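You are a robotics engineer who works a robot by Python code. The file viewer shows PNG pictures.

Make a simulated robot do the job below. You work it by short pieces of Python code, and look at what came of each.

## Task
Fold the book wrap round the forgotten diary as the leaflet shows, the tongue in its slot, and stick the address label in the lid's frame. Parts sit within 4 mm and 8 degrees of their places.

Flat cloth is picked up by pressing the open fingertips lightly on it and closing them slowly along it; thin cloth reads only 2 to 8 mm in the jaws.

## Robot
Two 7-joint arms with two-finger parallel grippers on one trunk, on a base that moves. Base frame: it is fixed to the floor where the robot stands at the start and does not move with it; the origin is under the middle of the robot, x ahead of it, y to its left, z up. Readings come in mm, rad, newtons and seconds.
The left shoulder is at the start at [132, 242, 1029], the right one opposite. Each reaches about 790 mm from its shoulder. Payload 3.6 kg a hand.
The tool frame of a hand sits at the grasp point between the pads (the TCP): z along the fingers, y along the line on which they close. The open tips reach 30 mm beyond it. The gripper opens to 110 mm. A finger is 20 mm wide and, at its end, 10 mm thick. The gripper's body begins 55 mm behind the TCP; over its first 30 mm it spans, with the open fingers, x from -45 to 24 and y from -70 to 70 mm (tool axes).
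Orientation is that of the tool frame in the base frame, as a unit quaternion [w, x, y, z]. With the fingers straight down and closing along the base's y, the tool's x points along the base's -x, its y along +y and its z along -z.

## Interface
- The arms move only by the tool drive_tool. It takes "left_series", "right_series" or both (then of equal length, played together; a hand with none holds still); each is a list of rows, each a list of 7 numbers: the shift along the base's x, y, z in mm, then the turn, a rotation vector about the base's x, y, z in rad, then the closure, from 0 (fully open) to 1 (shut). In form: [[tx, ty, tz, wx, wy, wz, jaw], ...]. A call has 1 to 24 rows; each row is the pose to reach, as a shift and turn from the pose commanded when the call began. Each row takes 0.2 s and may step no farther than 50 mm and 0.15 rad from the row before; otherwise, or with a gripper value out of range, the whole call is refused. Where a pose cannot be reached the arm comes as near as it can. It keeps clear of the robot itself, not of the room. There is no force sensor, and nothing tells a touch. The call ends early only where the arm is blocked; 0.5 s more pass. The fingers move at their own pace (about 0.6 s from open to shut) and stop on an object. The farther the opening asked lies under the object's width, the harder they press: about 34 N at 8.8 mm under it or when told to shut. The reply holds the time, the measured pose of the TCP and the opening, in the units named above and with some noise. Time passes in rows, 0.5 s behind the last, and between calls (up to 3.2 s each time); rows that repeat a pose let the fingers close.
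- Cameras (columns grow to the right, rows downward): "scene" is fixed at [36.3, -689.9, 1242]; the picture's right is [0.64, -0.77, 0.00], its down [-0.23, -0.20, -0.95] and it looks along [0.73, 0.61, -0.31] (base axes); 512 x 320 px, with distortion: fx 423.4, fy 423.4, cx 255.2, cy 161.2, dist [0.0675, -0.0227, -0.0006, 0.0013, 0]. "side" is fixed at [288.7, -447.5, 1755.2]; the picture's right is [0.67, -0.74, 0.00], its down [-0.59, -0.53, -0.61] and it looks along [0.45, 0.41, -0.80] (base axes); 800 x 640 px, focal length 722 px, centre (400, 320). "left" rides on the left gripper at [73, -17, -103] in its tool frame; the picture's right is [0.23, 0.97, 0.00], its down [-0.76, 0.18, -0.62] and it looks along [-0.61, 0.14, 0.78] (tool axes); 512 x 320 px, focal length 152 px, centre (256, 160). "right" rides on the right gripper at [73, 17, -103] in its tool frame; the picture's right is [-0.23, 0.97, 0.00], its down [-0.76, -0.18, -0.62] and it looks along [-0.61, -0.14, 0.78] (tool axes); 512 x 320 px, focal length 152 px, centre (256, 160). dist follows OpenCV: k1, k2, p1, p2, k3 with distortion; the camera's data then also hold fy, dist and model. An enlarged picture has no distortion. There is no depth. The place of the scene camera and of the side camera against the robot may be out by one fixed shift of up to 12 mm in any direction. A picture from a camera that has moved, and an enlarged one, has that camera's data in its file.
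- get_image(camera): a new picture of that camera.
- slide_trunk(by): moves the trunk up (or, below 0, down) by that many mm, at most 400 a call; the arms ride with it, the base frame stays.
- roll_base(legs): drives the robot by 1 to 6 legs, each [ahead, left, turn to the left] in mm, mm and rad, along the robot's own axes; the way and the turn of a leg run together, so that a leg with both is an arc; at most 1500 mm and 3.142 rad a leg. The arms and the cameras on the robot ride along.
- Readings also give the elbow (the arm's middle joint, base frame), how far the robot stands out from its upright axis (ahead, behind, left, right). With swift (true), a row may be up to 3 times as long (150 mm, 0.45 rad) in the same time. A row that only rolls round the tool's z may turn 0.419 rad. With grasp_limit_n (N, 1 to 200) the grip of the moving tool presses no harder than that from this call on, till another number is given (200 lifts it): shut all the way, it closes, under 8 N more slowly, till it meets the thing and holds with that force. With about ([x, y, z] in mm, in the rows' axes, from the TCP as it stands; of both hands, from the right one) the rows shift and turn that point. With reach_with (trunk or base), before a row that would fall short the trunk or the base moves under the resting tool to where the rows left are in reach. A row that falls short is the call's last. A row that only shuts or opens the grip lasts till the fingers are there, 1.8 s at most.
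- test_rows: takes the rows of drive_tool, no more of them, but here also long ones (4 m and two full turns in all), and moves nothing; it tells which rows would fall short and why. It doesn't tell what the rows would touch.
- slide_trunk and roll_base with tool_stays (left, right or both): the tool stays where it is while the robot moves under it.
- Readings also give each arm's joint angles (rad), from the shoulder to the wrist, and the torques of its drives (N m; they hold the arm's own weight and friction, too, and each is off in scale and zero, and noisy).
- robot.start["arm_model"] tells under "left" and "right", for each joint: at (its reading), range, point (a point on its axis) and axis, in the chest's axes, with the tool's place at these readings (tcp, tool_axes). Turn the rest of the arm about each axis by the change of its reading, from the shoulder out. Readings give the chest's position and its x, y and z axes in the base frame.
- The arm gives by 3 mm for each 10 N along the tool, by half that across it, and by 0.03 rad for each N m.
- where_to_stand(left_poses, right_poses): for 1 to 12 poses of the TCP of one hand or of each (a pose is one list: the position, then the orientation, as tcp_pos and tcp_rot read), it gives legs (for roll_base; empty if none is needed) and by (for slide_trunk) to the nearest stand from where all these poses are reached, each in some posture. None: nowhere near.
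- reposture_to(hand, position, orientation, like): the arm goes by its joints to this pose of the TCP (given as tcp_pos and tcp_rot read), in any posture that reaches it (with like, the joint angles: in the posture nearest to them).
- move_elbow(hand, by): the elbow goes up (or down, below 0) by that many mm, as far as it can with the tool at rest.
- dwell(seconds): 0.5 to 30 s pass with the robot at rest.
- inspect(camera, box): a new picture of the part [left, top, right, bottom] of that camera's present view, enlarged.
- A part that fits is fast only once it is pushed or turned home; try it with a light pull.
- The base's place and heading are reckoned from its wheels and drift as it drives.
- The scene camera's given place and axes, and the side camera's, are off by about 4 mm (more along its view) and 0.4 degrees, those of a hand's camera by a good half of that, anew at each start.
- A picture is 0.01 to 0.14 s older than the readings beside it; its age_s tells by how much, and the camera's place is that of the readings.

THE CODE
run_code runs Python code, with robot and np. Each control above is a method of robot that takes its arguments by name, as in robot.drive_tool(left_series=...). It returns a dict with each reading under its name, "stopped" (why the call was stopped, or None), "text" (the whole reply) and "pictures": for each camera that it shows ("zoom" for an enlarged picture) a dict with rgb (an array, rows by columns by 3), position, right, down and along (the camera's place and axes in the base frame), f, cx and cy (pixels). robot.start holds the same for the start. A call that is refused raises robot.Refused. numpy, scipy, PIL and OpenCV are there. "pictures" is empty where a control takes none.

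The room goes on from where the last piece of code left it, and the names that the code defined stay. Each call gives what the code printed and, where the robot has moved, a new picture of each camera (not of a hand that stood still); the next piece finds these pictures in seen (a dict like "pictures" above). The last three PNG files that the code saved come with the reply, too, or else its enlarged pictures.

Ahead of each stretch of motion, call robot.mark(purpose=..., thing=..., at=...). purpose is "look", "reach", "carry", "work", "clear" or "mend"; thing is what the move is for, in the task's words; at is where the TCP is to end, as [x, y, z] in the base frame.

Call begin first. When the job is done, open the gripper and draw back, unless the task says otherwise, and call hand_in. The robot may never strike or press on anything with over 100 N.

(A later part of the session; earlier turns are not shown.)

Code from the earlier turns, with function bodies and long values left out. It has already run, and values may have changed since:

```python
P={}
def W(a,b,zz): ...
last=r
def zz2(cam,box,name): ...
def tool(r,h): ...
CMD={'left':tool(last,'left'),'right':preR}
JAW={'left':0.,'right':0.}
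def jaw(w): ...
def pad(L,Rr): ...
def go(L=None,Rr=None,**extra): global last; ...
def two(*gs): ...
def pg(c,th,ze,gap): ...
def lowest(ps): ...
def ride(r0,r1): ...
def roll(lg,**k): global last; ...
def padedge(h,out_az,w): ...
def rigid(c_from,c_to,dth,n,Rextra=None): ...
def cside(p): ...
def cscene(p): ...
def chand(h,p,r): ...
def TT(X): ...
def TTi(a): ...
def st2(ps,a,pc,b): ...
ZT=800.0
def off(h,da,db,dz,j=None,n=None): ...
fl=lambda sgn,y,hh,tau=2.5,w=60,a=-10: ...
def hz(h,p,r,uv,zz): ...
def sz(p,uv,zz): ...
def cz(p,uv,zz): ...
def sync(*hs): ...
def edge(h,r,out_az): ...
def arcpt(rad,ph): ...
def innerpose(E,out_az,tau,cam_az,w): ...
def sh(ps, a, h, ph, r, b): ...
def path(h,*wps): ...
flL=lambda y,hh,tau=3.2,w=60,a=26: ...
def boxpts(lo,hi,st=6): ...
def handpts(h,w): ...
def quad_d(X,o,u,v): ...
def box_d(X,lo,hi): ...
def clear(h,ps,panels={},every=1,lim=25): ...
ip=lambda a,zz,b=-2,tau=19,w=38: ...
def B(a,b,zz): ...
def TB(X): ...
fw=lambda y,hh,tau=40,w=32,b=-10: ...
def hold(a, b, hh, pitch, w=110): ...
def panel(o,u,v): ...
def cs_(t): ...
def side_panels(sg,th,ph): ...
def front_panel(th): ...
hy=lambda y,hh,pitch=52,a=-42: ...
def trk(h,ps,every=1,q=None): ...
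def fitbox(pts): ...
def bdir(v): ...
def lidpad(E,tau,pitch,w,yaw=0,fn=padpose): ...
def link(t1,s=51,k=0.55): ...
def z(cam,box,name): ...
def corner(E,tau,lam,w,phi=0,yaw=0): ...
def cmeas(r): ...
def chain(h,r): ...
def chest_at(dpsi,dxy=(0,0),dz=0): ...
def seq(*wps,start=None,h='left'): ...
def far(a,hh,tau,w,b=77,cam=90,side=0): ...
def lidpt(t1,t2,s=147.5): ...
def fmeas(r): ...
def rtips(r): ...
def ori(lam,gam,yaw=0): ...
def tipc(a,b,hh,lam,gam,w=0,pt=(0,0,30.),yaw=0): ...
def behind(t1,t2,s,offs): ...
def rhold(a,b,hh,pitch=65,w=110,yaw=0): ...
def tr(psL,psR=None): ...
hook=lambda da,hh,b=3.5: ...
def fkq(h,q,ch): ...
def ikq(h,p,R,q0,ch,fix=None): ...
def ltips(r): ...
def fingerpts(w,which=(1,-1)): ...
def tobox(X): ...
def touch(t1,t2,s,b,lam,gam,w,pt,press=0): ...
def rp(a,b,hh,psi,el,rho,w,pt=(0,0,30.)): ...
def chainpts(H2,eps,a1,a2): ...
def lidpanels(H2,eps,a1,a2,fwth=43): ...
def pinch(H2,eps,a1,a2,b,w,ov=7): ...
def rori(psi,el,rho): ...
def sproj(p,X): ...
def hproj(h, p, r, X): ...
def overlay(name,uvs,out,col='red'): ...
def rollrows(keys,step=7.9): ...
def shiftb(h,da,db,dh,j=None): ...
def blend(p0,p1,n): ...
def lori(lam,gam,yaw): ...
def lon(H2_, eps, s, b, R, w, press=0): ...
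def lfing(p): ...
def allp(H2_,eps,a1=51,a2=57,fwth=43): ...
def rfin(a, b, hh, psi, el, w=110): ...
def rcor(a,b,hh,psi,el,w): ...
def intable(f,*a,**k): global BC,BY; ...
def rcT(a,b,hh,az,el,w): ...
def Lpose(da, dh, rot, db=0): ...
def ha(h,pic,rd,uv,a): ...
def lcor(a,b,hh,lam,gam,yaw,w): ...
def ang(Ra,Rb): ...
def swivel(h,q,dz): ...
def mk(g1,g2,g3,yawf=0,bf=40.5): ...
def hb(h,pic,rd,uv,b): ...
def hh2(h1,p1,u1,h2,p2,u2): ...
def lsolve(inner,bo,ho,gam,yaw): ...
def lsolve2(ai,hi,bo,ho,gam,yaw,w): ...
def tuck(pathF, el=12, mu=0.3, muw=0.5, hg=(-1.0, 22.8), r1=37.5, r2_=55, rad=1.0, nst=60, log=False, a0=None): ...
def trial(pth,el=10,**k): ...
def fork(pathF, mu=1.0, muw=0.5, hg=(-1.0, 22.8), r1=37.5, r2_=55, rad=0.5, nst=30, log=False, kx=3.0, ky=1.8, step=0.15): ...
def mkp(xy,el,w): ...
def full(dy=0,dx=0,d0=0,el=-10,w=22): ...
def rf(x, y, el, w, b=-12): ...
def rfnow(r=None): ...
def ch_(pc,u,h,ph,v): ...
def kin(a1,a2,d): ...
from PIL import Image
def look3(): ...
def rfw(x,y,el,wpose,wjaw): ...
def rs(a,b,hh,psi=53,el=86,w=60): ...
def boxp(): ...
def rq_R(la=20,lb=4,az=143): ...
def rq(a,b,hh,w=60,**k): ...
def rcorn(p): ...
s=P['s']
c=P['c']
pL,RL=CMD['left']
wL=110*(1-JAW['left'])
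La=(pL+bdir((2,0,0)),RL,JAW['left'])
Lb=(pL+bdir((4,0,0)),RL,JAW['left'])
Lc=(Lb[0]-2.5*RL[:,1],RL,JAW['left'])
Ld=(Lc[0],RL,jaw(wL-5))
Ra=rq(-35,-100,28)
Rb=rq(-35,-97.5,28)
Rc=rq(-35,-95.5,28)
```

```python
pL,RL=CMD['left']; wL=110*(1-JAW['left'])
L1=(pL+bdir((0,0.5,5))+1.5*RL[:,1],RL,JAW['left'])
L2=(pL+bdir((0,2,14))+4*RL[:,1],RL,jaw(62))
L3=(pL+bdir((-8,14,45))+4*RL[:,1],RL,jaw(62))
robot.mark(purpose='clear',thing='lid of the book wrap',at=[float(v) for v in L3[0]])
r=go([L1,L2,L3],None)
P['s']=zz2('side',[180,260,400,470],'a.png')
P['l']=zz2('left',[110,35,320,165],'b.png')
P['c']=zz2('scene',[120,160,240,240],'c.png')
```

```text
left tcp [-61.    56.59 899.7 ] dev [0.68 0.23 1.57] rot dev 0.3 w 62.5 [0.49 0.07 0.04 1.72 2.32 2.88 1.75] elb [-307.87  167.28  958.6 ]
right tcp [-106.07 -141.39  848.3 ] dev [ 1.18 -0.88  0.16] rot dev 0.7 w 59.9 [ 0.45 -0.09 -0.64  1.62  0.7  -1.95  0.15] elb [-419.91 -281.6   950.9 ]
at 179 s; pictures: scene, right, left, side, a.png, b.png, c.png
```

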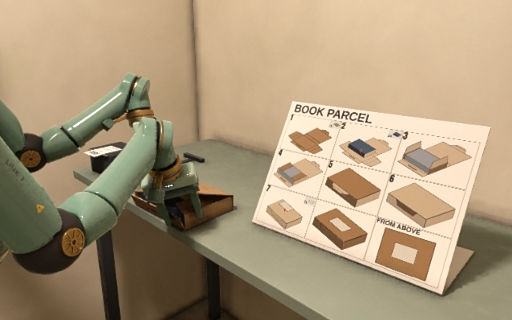

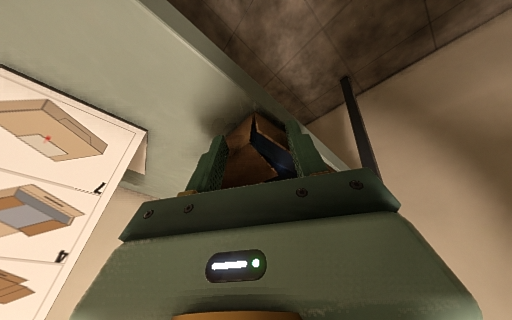

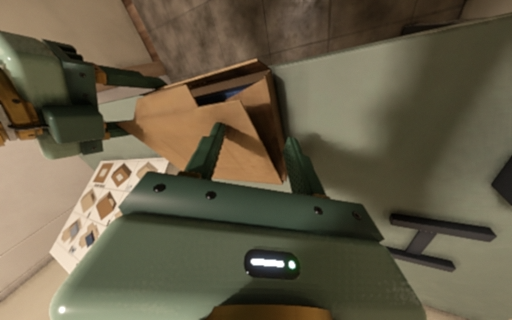

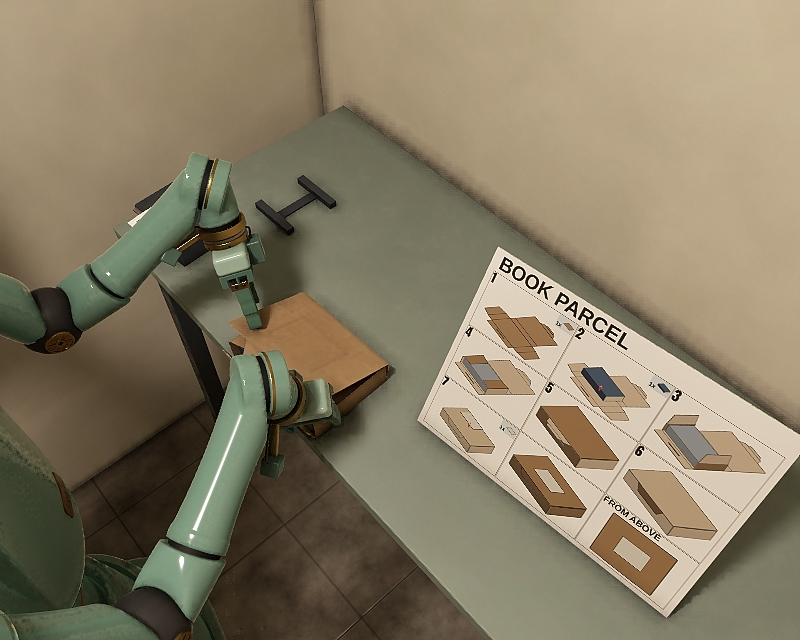

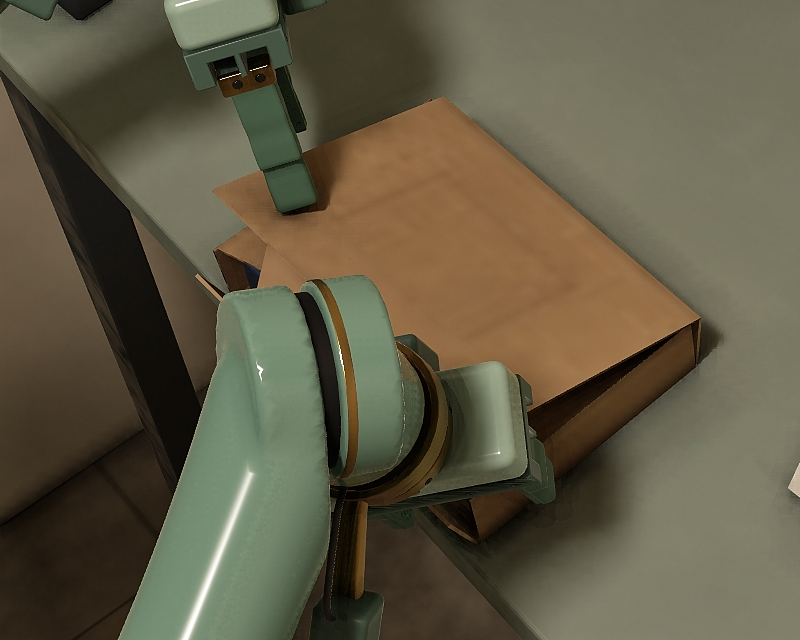

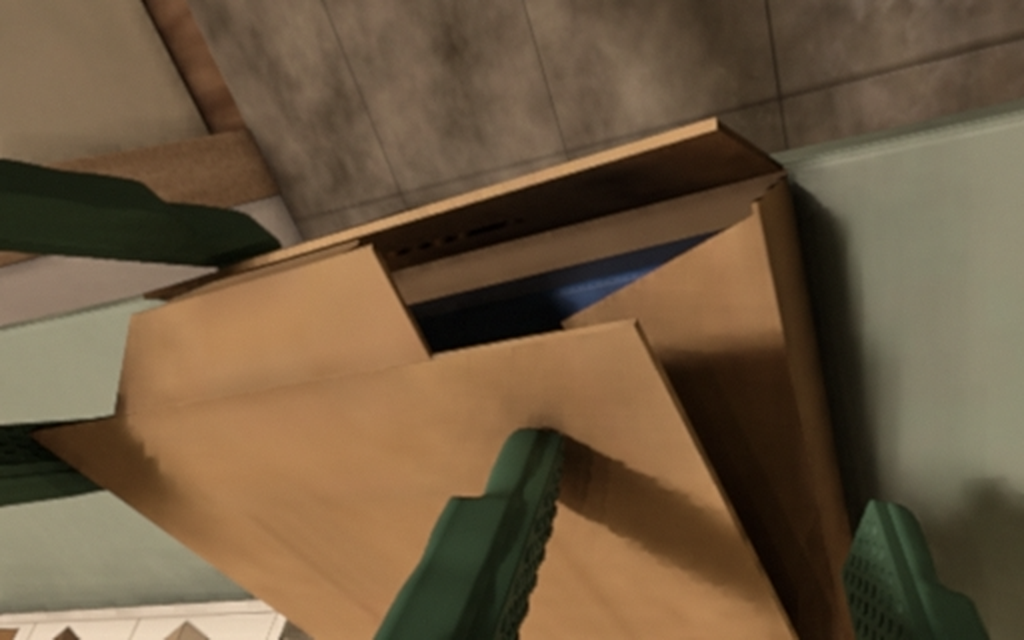

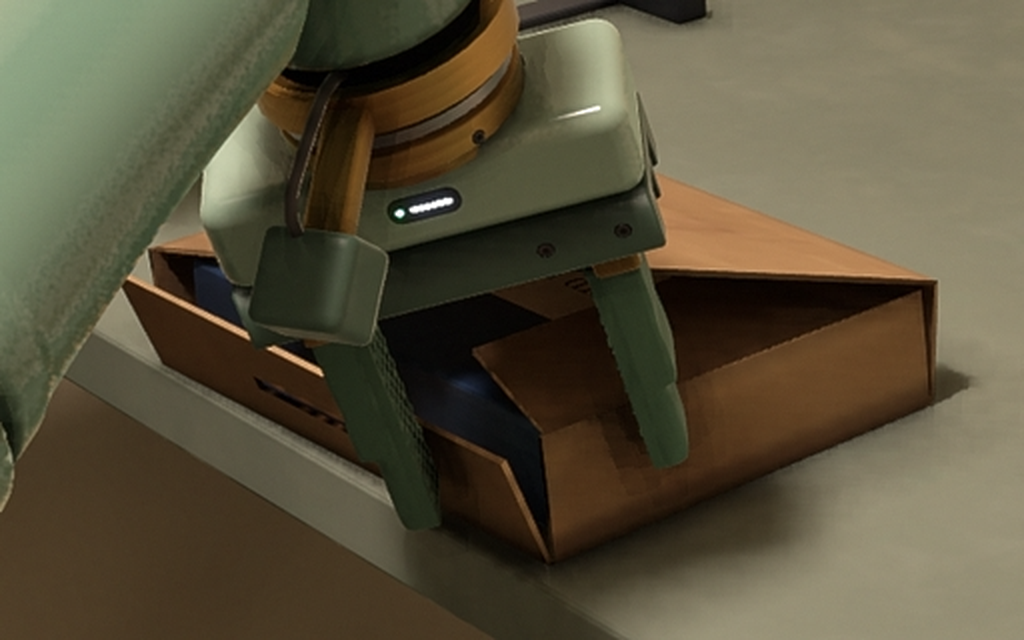

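```python
P['l2']=zz2('left',[170,50,290,125],'a.png')
Image.open('a.png').point(lambda v:min(255,int(255*(v/255)**0.6*1.1))).save('a.png')
P['r2']=zz2('right',[215,100,335,185],'b.png')
Image.open('b.png').point(lambda v:min(255,int(255*(v/255)**0.6*1.1))).save('b.png')
P['c2']=zz2('scene',[128,178,200,236],'c.png')
Image.open('c.png').point(lambda v:min(255,int(255*(v/255)**0.6*1.1))).save('c.png')
print(rcorn((*tool(last,'right'),jaw(60)))); print(lfing((*tool(last,'left'),jaw(last['left_grip_width']))))
```

```text
[[-33.8, -96.0, 28.0], [-78.5, -58.1, 15.0], [-97.4, -67.2, 7.4], [-37.9, -117.7, 24.8]]
[[-44.0, 77.2, 81.6], [-14.3, 127.7, 59.8], [3.2, 118.3, 61.9], [-9.5, 135.8, 56.3]]
at 179 s; pictures: a.png, b.png, c.png
```

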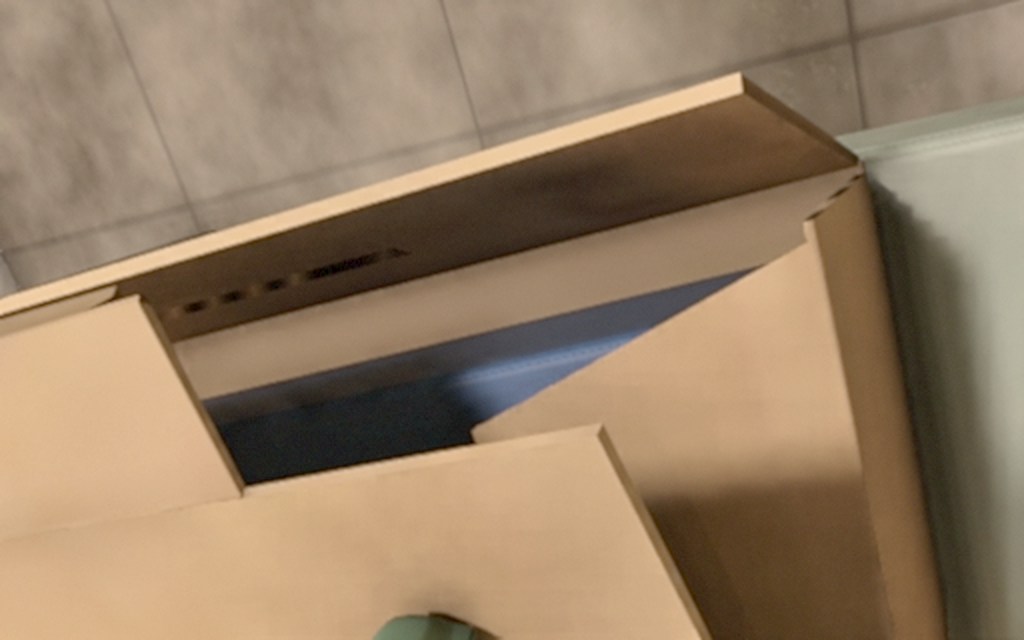

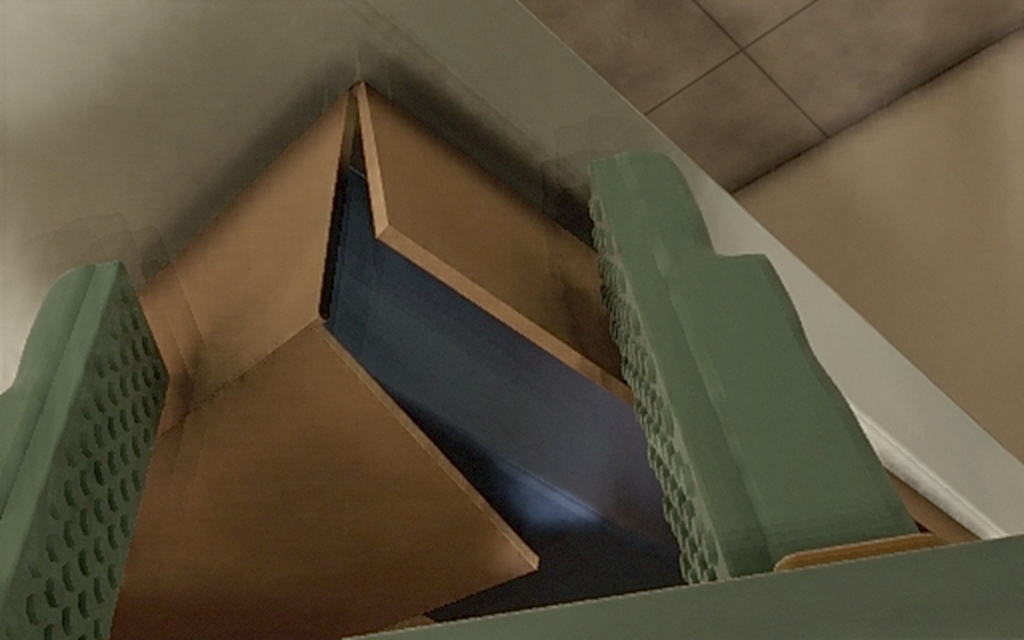

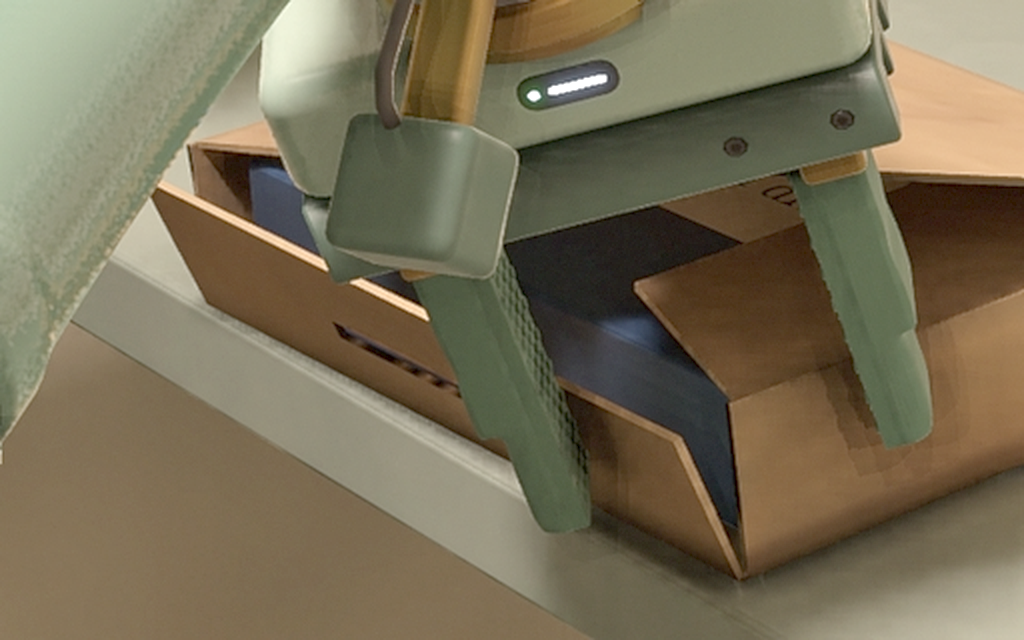

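```python
l2=P['l2'];r2=P['r2'];c2=P['c2'];s=P['s'];c=P['c']
FR=cz(c2,(742,579),800.5); FL=cz(c2,(208,303),800.5); BR=cz(c,(933,404),800.5)
BC,BY=fitbox([(FR,(-72.5,-99.6)),(FL,(-73,99.6)),(BR,(73.5,-99.6))]); print(BC,BY)
print('H2R',TB(st2(s,(700,318),c,(937,280))[0]),'H2L',TB(sz(s,(446,97),840.5)))
print('fwL',TB(st2(s,(195,275),c,(123,278))[0]),'lwF',TB(st2(s,(213,250),c,(149,250))[0]))
for k,uv,hh in (('hinge1',(845,168),801.6),('hinge2',(175,342),801.6),('diary bot1',(750,269),801.8),('diary bot2',(203,401),801.8),('diary top1',(620,343),835),('diary top2',(470,382),835),('FL base',(863,165),801)):
    print(k,TB(hz('left',l2,last,uv,hh)))
for k,uv,hh in (('FR base',(361,82),800.8),('diary bot R',(350,169),801.8),('diary bot R2',(362,174),801.8),('fwR',(381,233),836.5),('rwF',(321,319),837)):
    print(k,TB(hz('right',r2,last,uv,hh)))
print('diary FR bottom scene',TB(cz(c2,(738,527),801.8)),'diary FL top',TB(cz(c2,(250,167),835.3)))
# tongue from the left camera + side
print('lidL',TB(sh(s,(211,189),'left',l2,last,(598,432))[0]),'flapL',TB(sh(s,(267,245),'left',l2,last,(241,494))[0]))
for k,uv,b_ in (('lidL',(598,432),99.4),('flapL',(241,494),54.3),('kneeL',(136,297),42),('tip',(117,288),32)):
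    print(k,[hb('left',l2,last,uv,b_+d) for d in (-1.5,0)])
```

```text
res [[-0.3, -0.3], [0.3, -0.0], [-0.0, 0.4]]
[-34.57 -47.04] 2.0363069308318105
H2R [ 75.97 -99.91 841.  ] H2L [ 76.73  97.97 840.5 ]
fwL [-85.11 100.97 833.02] lwF [-71.52 105.13 837.19]
hinge1 [-75.22  97.38 801.6 ]
hinge2 [-74.77 -31.96 801.6 ]
diary bot1 [-65.7   80.56 801.8 ]
diary bot2 [-64.39 -31.57 801.8 ]
diary top1 [-65.09  74.74 835.  ]
diary top2 [-64.14  50.18 835.  ]
FL base [-74.98  99.75 801.  ]
FR base [ -75.75 -100.45  800.8 ]
diary bot R [-63.32 -92.69 801.8 ]
diary bot R2 [-63.82 -90.9  801.8 ]
fwR [ -88.45 -100.39  836.5 ]
rwF [-72.25 -96.62 837.  ]
diary FR bottom scene [-60.19 -82.21 801.8 ] diary FL top [-65.95  88.09 835.3 ]
lidL [-66.21  99.41 888.4 ] flapL [-66.37  53.73 887.41]
lidL [array([-66.4,  97.9,  85.6]), array([-67. ,  99.4,  88.1])]
flapL [array([-66.6,  52.8,  86.3]), array([-67. ,  54.3,  87.8])]
kneeL [array([-86.5,  40.5,  76.1]), array([-86.6,  42. ,  77.5])]
tip [array([-87.6,  30.5,  68.5]), array([-87.6,  32. ,  69.9])]
at 179 s; pictures: none, as the robot has not moved
```

```python
k0=(CMD['left'][0],CMD['left'][1],JAW['left']); print(lfing(k0))
ks=[lcor(-42,66,79.5,14,12,-42,80),lcor(-27,52,75,11,20,-68,110),lcor(-20,44,73,19,25,-85,110),lcor(-23.5,42,74.5,26,25,-88,110)]
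psL=seq(*ks,start=k0)
for p_ in psL: print(lfing(p_))
def rg(a,hh,el,w,b=-8):
    R=rori(0,el,-90); return W(*B(a,b,ZT+hh))-R@np.array([0,w/2,32.]),R,jaw(w)
pRa=(CMD['right'][0],CMD['right'][1],JAW['right'])
r1=(pRa[0]+bdir((-16,-18,4)),pRa[1],pRa[2])
pe=rg(-112,71,-8,11)
mid=blend(pRa,pe,10)[4]; mid=(W(*B(-140,-95,ZT+75)),mid[1],jaw(36))
psR=seq(r1,mid,pe,start=pRa)
print(len(psL),len(psR)); psL_,psR_=pad(psL,psR); print(tr(psL_,psR_))
trk('left',psL,3); trk('right',psR,3)
pn=lidpanels((76,41),19.3,47,55,50); pn['rw']=[panel((-72,-100,801),(144,0,0),(0,3,37))]
clear('right',psR,pn,1,20)
```

```text
[[-49.1, 73.0, 80.1], [-20.1, 123.3, 58.3], [-2.5, 114.1, 60.4], [-15.4, 131.4, 54.8]]
[[-45.4, 69.1, 80.1], [-4.0, 122.8, 59.0], [12.2, 111.5, 62.2], [1.9, 130.3, 56.0]]
[[-42.0, 66.0, 79.5], [12.9, 121.0, 60.6], [27.5, 107.9, 64.7], [19.8, 127.9, 58.2]]
[[-38.3, 61.1, 78.8], [28.6, 113.8, 58.8], [41.5, 99.3, 63.7], [36.3, 119.9, 56.5]]
[[-34.6, 57.1, 77.8], [44.5, 105.6, 57.3], [55.5, 89.9, 62.9], [52.8, 110.7, 55.1]]
[[-30.9, 54.1, 76.6], [60.2, 96.2, 56.1], [69.4, 79.6, 62.3], [69.1, 100.4, 54.1]]
[[-27.0, 52.0, 75.0], [75.8, 85.8, 55.3], [82.8, 68.4, 62.1], [85.2, 88.9, 53.5]]
[[-25.5, 49.0, 74.5], [79.7, 69.8, 50.1], [85.0, 51.9, 57.4], [89.3, 71.7, 47.8]]
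[[-23.2, 46.4, 73.9], [82.8, 53.8, 45.1], [86.2, 35.8, 53.0], [92.4, 54.5, 42.5]]
[[-20.0, 44.0, 73.0], [84.9, 38.0, 40.5], [86.5, 19.9, 49.0], [94.5, 37.4, 37.6]]
[[-21.9, 43.0, 73.7], [80.6, 31.5, 35.6], [81.7, 13.4, 44.0], [89.9, 30.4, 32.1]]
[[-23.5, 42.0, 74.5], [76.0, 25.1, 30.8], [76.7, 7.0, 39.2], [85.1, 23.5, 26.8]]
11 13
every row is in reach
l 0 err 0.0 [0.51 0.06 0.03 1.71 2.34 2.8  1.67] elb [-305.45  162.11  956.54] wr [ -46.71  116.63 1078.18]
l 3 err 0.0 [0.58 0.02 0.04 1.58 2.46 2.62 1.45] elb [-288.15  148.23  967.56] wr [ -23.43  104.26 1076.23]
l 6 err 0.0 [0.7  0.03 0.03 1.34 2.62 2.52 1.19] elb [-257.06  142.61  990.42] wr [  18.66   95.09 1064.81]
l 9 err 0.0 [ 0.9   0.04 -0.03  0.9   2.75  2.5   0.94] elb [-213.52  134.59 1035.02] wr [  69.82   75.7  1043.15]
l 10 err 0.0 [ 0.97  0.03 -0.05  0.75  2.77  2.49  0.89] elb [-201.1   129.38 1052.39] wr [  81.47   68.56 1036.07]
r 0 err 0.0 [ 0.4  -0.05 -0.61  1.72  0.73 -2.    0.15] elb [-436.5  -290.96  941.36] wr [-186.77 -174.67 1030.34]
r 3 err 0.0 [ 0.31  0.13 -0.87  1.93  0.33 -1.73  0.15] elb [-475.27 -333.82  930.66] wr [-266.29 -150.47 1011.38]
r 6 err 0.0 [ 0.29  0.27 -1.12  1.99 -0.15 -1.52  0.25] elb [-498.24 -370.6   932.14] wr [-333.22 -136.39  973.61]
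r 9 err 0.0 [ 0.33  0.23 -1.35  1.77 -0.67 -1.42  0.45] elb [-486.9  -356.13  931.3 ] wr [-361.02  -96.23  911.12]
r 12 err 0.0 [ 0.39  0.12 -1.51  1.45 -1.07 -1.47  0.7 ] elb [-465.92 -324.62  932.28] wr [-366.73  -66.86  845.54]
0 [-122.6  -159.07  852.14] f+/fw 5 f-/side 19
1 [-130.68 -157.05  855.95] f+/fw 8 f-/side 15 f-/rw 17
2 [-138.77 -155.03  859.76] f+/fw 10 f-/side 17 f-/rw 17
3 [-146.85 -153.01  863.57] f+/fw 11
4 [-154.94 -151.    867.38] f+/fw 15
5 [-163.02 -148.98  871.19] 
6 [-171.1  -146.96  875.  ] 
7 [-172.36 -132.49  874.5 ] 
8 [-173.62 -118.03  874.  ] 
9 [-174.88 -103.57  873.5 ] 
10 [-176.13  -89.1   873.  ] 
11 [-177.39  -74.64  872.49] 
12 [-178.65  -60.17  871.99]
at 179 s; pictures: scene, side
```

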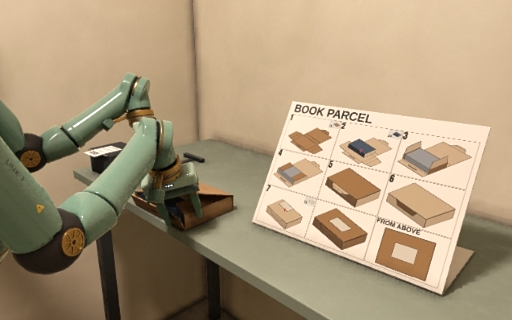

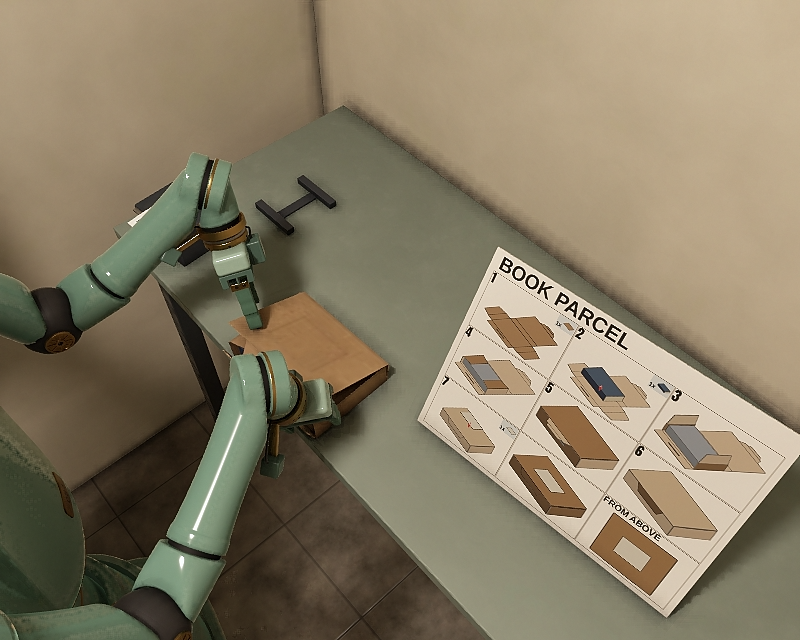

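```python
r1=(pRa[0]+bdir((-24,-18,3)),pRa[1],pRa[2])
mid=blend(pRa,pe,10)[4]; mid=(W(*B(-146,-95,ZT+75)),mid[1],jaw(36))
psR=seq(r1,mid,pe,start=pRa)
robot.mark(purpose='mend',thing='tongue of the book wrap',at=[float(v) for v in pe[0]])
r=go(psL,psR)
P['s']=zz2('side',[180,260,400,470],'a.png')
P['r']=zz2('right',[176,60,336,160],'b.png')
P['c']=zz2('scene',[120,160,240,240],'c.png')
def rgnow():
    p,R=tool(last,'right'); w=last['right_grip_width']; return np.round(tobox(np.array([p+R@np.array([0,w/2,32.]),p+R@np.array([0,-w/2,32.])])),1).tolist()
def lnow(): return lfing((*tool(last,'left'),jaw(last['left_grip_width'])))
print(rgnow(),lnow())
```

```text
left tcp [  3.73  -8.76 881.7 ] dev [0.3  0.57 0.39] rot dev 0.3 w 110.2 [ 0.97 -0.02  0.09  0.76  2.57  2.55  0.79] elb [-206.32  117.82 1051.7 ]
right tcp [-179.09  -60.27  872.7 ] dev [-0.44 -0.1   0.71] rot dev 0.8 w 10.5 [ 0.39  0.12 -1.5   1.46 -1.08 -1.45  0.68] elb [-466.96 -328.24  933.9 ]
[[-112.5, -7.7, 71.7], [-113.9, -7.7, 82.1]] [[-23.2, 42.3, 74.8], [76.5, 25.9, 31.2], [77.2, 7.8, 39.6], [85.5, 24.4, 27.3]]
at 183 s; pictures: scene, right, left, side, a.png, b.png, c.png
```

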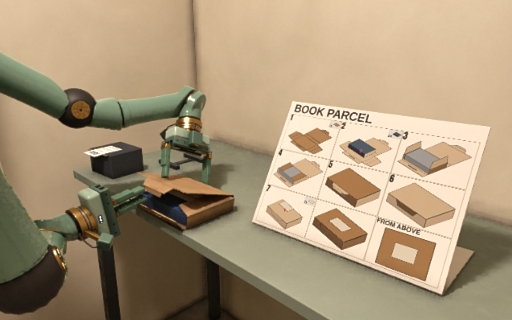

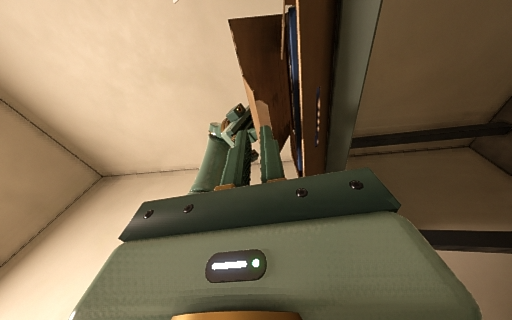

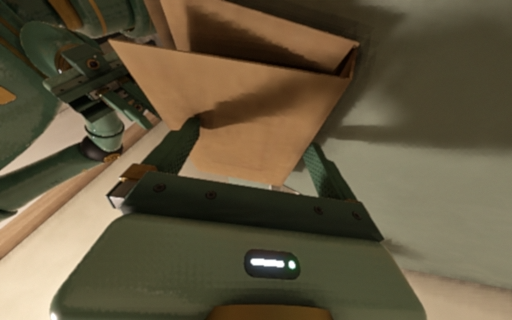

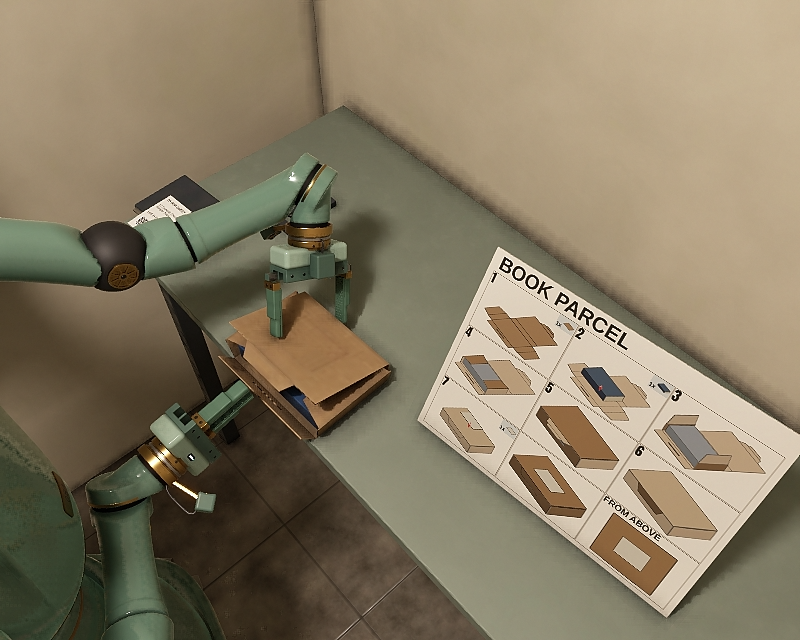

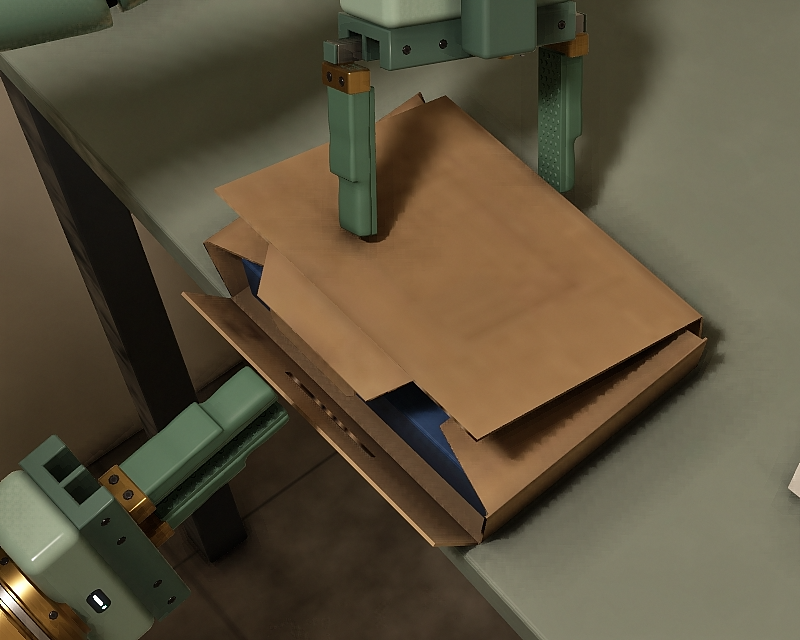

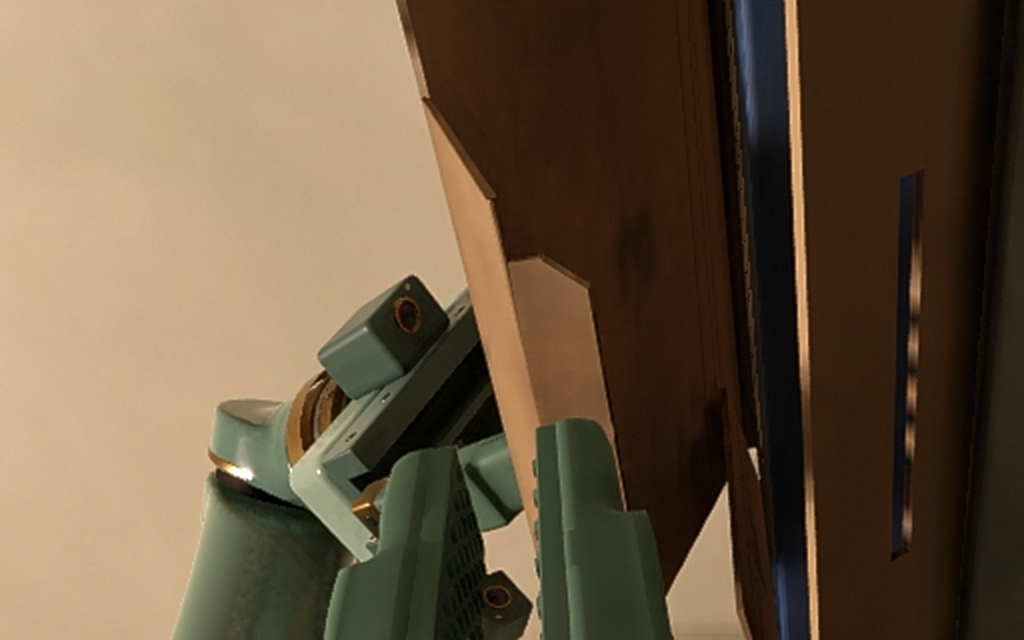

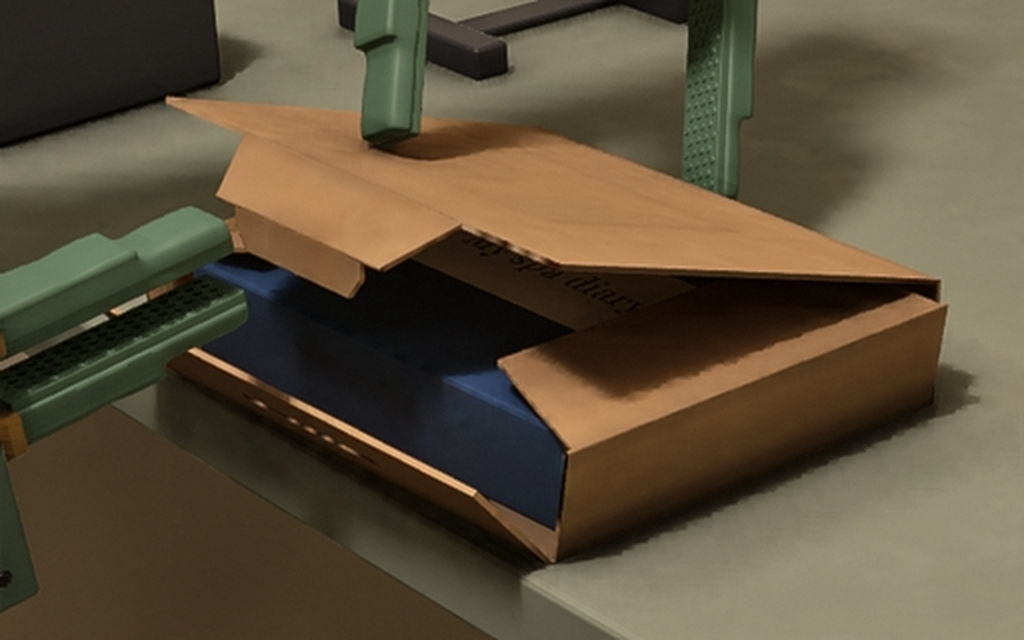

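```python
s=P['s'];c=P['c'];rr=P['r']
pts={'FRbase':((481,542),(554,563)),'fwR':((434,546),(472,492)),'H2R':((701,317),(939,281)),'lidR':((477,439),(557,265)),'lidL':((215,188),(166,98)),'rwF':((486,517),(568,451)),'rwB':((708,339),(948,305)),'flapR':((413,381),(460,226)),'kneeR':((366,402),(381,269)),'kneeL':((258,297),(216,196)),'flapL':((270,244),(245,135))}
XX={}
for k,(u,v) in pts.items():
    X,e=st2(s,u,c,v); XX[k]=X
H2L=sz(s,(445,96),840.8)
BC,BY=fitbox([(XX['FRbase'],(-72.4,-100)),(sz(s,(231,297),801),(-72.4,100)),(XX['H2R'],(76,-100)),(H2L,(76,99.3)),(cz(c,(933,403),800.5),(73.3,-100))])
print(BC,BY)
for k,X in XX.items(): print(k,TB(X))
print('lwF',TB(sz(s,(203,242),836)),'lwB',TB(sz(s,(420,92),836)))
print('end',TB(sh(s,(366,402),'right',rr,last,(492,198))[0]))
for k,uv,a_ in (('hinge',(423,98),-65.5),('knee',(490,198),-85),('end',(589,288),-88),('pad',(537,428),-112)):
    print(k,ha('right',rr,last,uv,a_))
print('end scene',[TB(cz(c,(349,297),hh)) for hh in (864,866,868)])
print(rgnow(),lnow())
```

```text
res [[-0.0, -0.2], [0.3, 0.0], [-0.2, -0.3], [-0.2, 0.8], [0.2, -0.3]]
[-33.91 -46.98] 2.1672496486968815
FRbase [-72.34 -99.83 800.6 ]
fwR [ -98.32 -100.7   832.05]
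H2R [ 76.26 -99.68 840.18]
lidR [-64.53 -99.24 887.71]
lidL [-63.77  99.71 887.25]
rwF [ -72.51 -109.14  838.03]
rwB [  70.94 -109.64  836.82]
flapR [-65.1  -55.02 887.19]
kneeR [-84.36 -42.81 876.5 ]
kneeL [-84.79  39.87 876.5 ]
flapL [-64.92  53.82 886.89]
lwF [-72.38 113.86 836.  ] lwB [ 70.56 113.4  836.  ]
end [-84.97 -41.52 877.01]
hinge [-65.5 -53.   89.5]
knee [-85.  -40.4  77.9]
end [-88.  -24.7  64.6]
pad [-112.   -13.5   72.9]
end scene [array([-85.5 , -27.81, 864.  ]), array([-88.12, -31.91, 866.  ]), array([-90.74, -36.01, 868.  ])]
[[-113.2, -7.5, 71.7], [-114.5, -7.5, 82.1]] [[-23.8, 42.3, 74.8], [75.9, 25.7, 31.2], [76.5, 7.6, 39.6], [84.9, 24.2, 27.3]]
at 183 s; pictures: none, as the robot has not moved
```

```python
def vp(dy=0,dx=0,el=-8,w=11,wf=6):
    p=[(-25,-17.5,w),(-21,-18.2,w),(-17,-18.5,w),(-13,-17,w),(-10,-14,w),(-8,-11,w),(-7,-9.5,(w+wf)/2),(-7,-8,wf)]
    return [(x+dx-100,y+dy,el,w_) for x,y,w_ in p]
o=fork(vp(),hg=(-100,0),r1=28.8,log=True)
for mu in (0.4,1.0):
    for dy in (-1.5,0,1.5):
        for dx in (-1.5,1.5):
            o=fork(vp(dy,dx),hg=(-100,0),r1=28.8,mu=mu); print(mu,dy,dx,[oo[0].tolist() for oo in o[2:]],o[-1][3])
```

```text
[-121.   -18.2   -8.    11. ] [29.5 58.4] [-119.6  -23.8] [-0.1 -0.1] [('El', 0.2)]
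[-117.   -18.5   -8.    11. ] [32.4 72.2] [-115.3  -24.4] [-0.4 -0.6] [('cl2', 1.5)]
[-113.  -17.   -8.   11.] [34.4 95.8] [-109.8  -22.4] [-0.8 -1.5] [('cl2', 3.4)]
[-110.  -14.   -8.   11.] [ 35.8 119.9] [-106.   -18.2] [-1.1 -2.4] [('cl2', 5.4)]
[-108.  -11.   -8.   11.] [ 38.  138.3] [-104.4  -14.4] [-1.7 -3.6] [('cl2', 6.8)]
[-107.    -9.5   -8.     8.5] [ 39.9 146. ] [-103.9  -12.8] [-2.1 -4.4] [('cl2', 7.3)]
[-107.   -8.   -8.    6.] [ 33.6 153.2] [-105.4  -10.6] [-1.9 -3.7] [('cl2', 6.5), ('cu1', 0.5)]
0.4 -1.5 -1.5 [[37.2, 79.7], [36.8, 106.5], [35.3, 128.0], [28.5, 137.5], [25.7, 152.3]] [('cl2', 6.4), ('cu1', 6.3)]
0.4 -1.5 1.5 [[40.1, 93.0], [42.2, 116.6], [34.7, 135.8], [32.5, 145.9], [29.4, 158.4]] [('El', 0.8), ('Kl', 2.8), ('cl2', 4.7), ('cu1', 7.9)]
0.4 0 -1.5 [[37.5, 82.5], [37.9, 110.9], [28.4, 135.0], [23.6, 142.8], [20.4, 154.6]] [('cl2', 5.8), ('cu1', 4.7)]
0.4 0 1.5 [[41.5, 96.4], [43.8, 121.8], [29.9, 141.4], [21.4, 147.7], [19.3, 159.3]] [('El', 5.7), ('cu1', 6.9)]
0.4 1.5 -1.5 [[38.4, 83.8], [39.4, 112.8], [23.0, 140.4], [19.0, 147.5], [15.7, 156.3]] [('cl2', 5.5), ('cu1', 2.8)]
0.4 1.5 1.5 [[43.3, 98.6], [34.4, 131.4], [27.6, 146.8], [8.2, 144.3], [8.5, 157.3]] [('El', 7.0), ('Ku', 1.3), ('cu1', 6.2)]
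1.0 -1.5 -1.5 [[30.6, 88.3], [29.8, 110.8], [29.9, 129.0], [31.0, 137.6], [28.7, 150.8]] [('cl2', 6.6), ('cu1', 4.6)]
1.0 -1.5 1.5 [[36.4, 96.7], [38.2, 118.3], [40.9, 135.6], [43.4, 143.3], [36.7, 151.8]] [('Kl', 9.2), ('cl2', 6.6), ('cu1', 8.7)]
1.0 0 -1.5 [[31.3, 90.9], [31.3, 115.5], [32.2, 134.7], [33.5, 143.3], [31.2, 148.7]] [('cl2', 7.2)]
1.0 0 1.5 [[37.7, 100.4], [40.6, 123.7], [44.0, 140.9], [44.7, 142.3], [33.8, 154.2]] [('Kl', 5.6), ('cl2', 6.2), ('cu1', 5.1)]
1.0 1.5 -1.5 [[32.3, 93.5], [33.1, 120.2], [34.2, 139.4], [33.0, 148.2], [25.1, 153.8]] [('cl2', 6.6)]
1.0 1.5 1.5 [[39.4, 104.1], [43.1, 128.1], [45.7, 140.4], [38.8, 148.4], [28.5, 158.9]] [('El', 0.2), ('Kl', 0.9), ('cl2', 5.2), ('cu1', 1.0)]
at 183 s; pictures: none, as the robot has not moved
```

```python
Hx,Hh=-65.0+0.8,86.4-0.2
def rv(x,y,wp,wj=None):
    p_=rg(Hx+x,Hh+y,-8,wp); return (p_[0],p_[1],jaw(wp if wj is None else wj))
psR=[rv(-27,-17.3,11),rv(-21,-18,11),rv(-17,-18.2,11),rv(-13,-16.7,11),rv(-10,-13.7,11),rv(-8,-10.7,11),rv(-7,-8,5,11),rv(-7,-7.5,5,5)]
robot.mark(purpose='work',thing='tongue of the book wrap',at=[float(v) for v in psR[-1][0]])
r=go(None,psR)
P['s2']=zz2('side',[235,335,335,425],'a.png')
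P['r']=zz2('right',[214,82,304,142],'b.png')
Image.open('b.png').point(lambda v:min(255,int(255*(v/255)**0.6*1.1))).save('b.png')
P['c']=zz2('scene',[130,165,210,225],'c.png')
print(rgnow(),lnow())
```

```text
left tcp [  3.92  -9.65 883.3 ] dev [ 0.49 -0.31  1.99] rot dev 0.2 w 110.1 [ 0.98 -0.02  0.08  0.75  2.57  2.56  0.79] elb [-202.15  118.33 1055.5 ]
right tcp [-138.26  -58.55  875.8 ] dev [-1.49  0.32 -0.92] rot dev 0.9 w 6.1 [ 0.45  0.07 -1.46  1.37 -1.06 -1.38  0.69] elb [-446.22 -316.45  943.1 ]
[[-72.6, -7.3, 76.9], [-73.4, -7.3, 82.9]] [[-23.6, 41.5, 76.5], [75.9, 24.6, 32.8], [76.5, 6.5, 41.2], [84.9, 23.0, 28.8]]
at 185 s; pictures: scene, right, side, a.png, b.png, c.png
```

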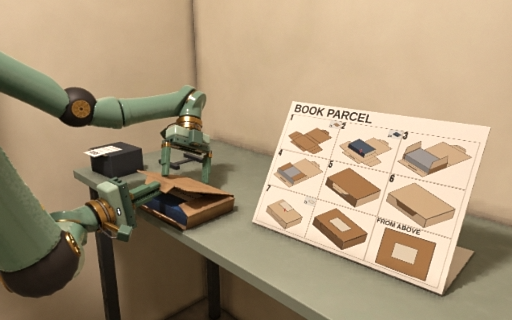

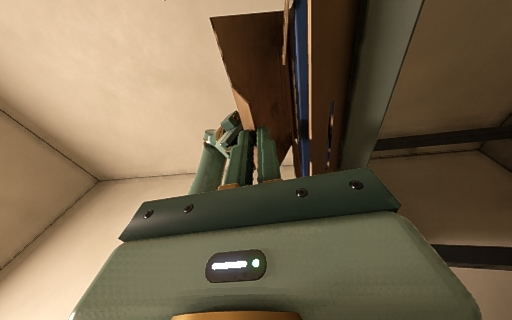

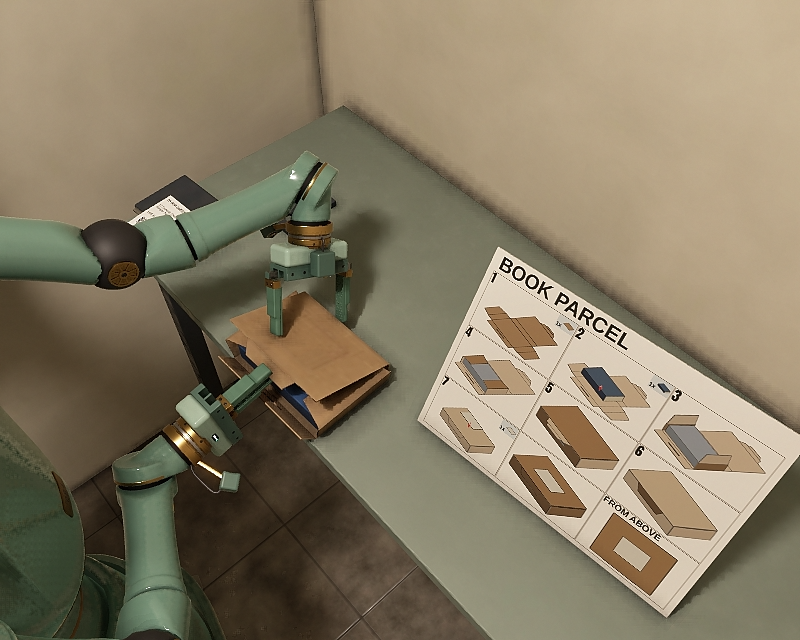

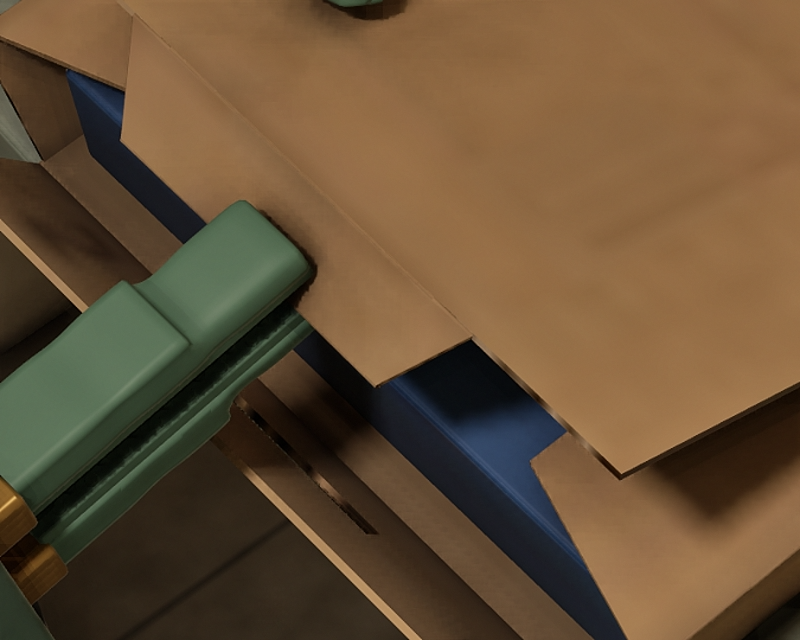

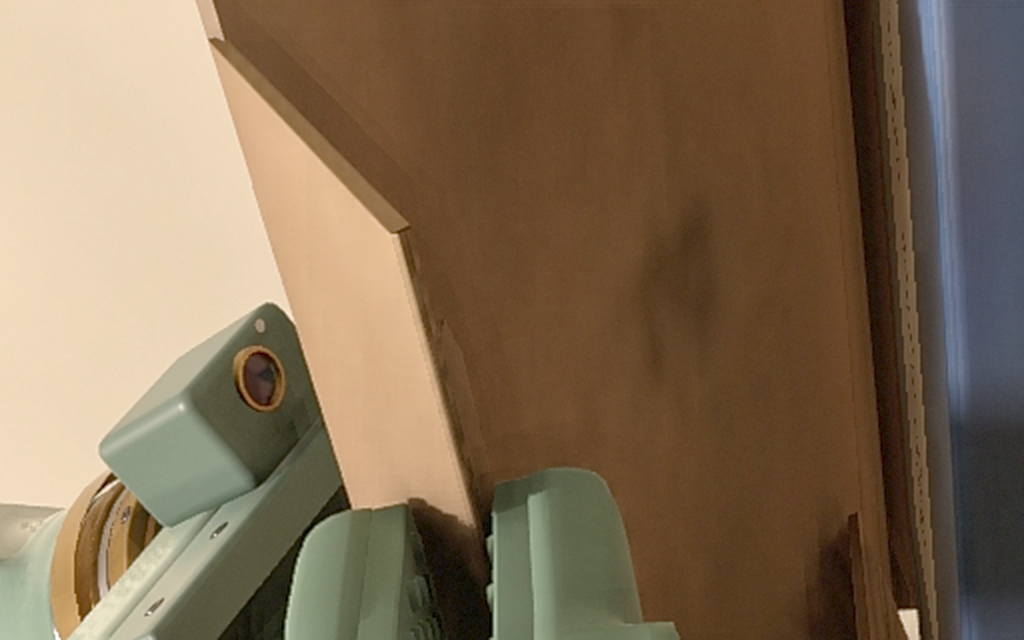

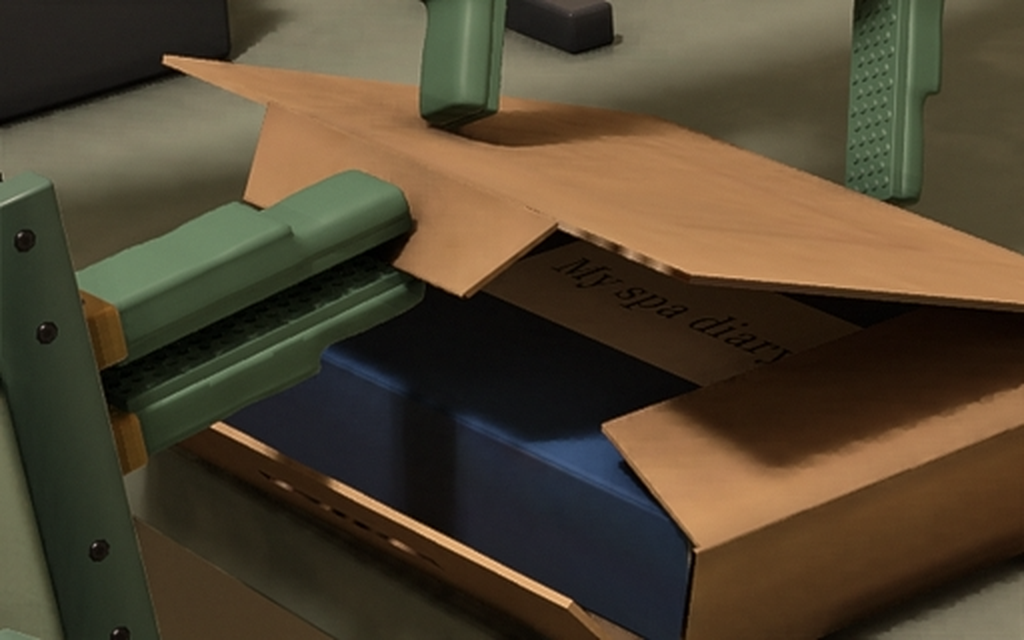

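```python
psR=[rv(-8,-4.5,3,5),rv(-8.5,-4,3,1.5),rv(-8.5,-4,3,1.5)]
robot.mark(purpose='work',thing='tongue of the book wrap',at=[float(v) for v in psR[-1][0]])
r=go(None,psR)
P['r']=zz2('right',[214,82,304,142],'a.png')
Image.open('a.png').point(lambda v:min(255,int(255*(v/255)**0.6*1.1))).save('a.png')
P['c']=zz2('scene',[130,165,210,225],'b.png')
print(rgnow(),lnow())
```

```text
left tcp [  4.5   -8.39 882.2 ] dev [1.06 0.95 0.89] rot dev 0.7 w 110.2 [ 0.97 -0.02  0.09  0.77  2.57  2.56  0.8 ] elb [-202.97  118.55 1052.1 ]
right tcp [-140.33  -58.96  880.  ] dev [-2.2  -0.03  0.77] rot dev 0.6 w 1.8 [ 0.47  0.08 -1.48  1.4  -1.04 -1.41  0.69] elb [-443.85 -320.04  944.4 ]
[[-75.0, -7.7, 83.6], [-75.2, -7.7, 85.4]] [[-22.9, 42.7, 74.7], [77.1, 26.1, 32.0], [77.7, 7.9, 40.5], [86.2, 24.5, 28.2]]
at 186 s; pictures: scene, right, side, a.png, b.png
```

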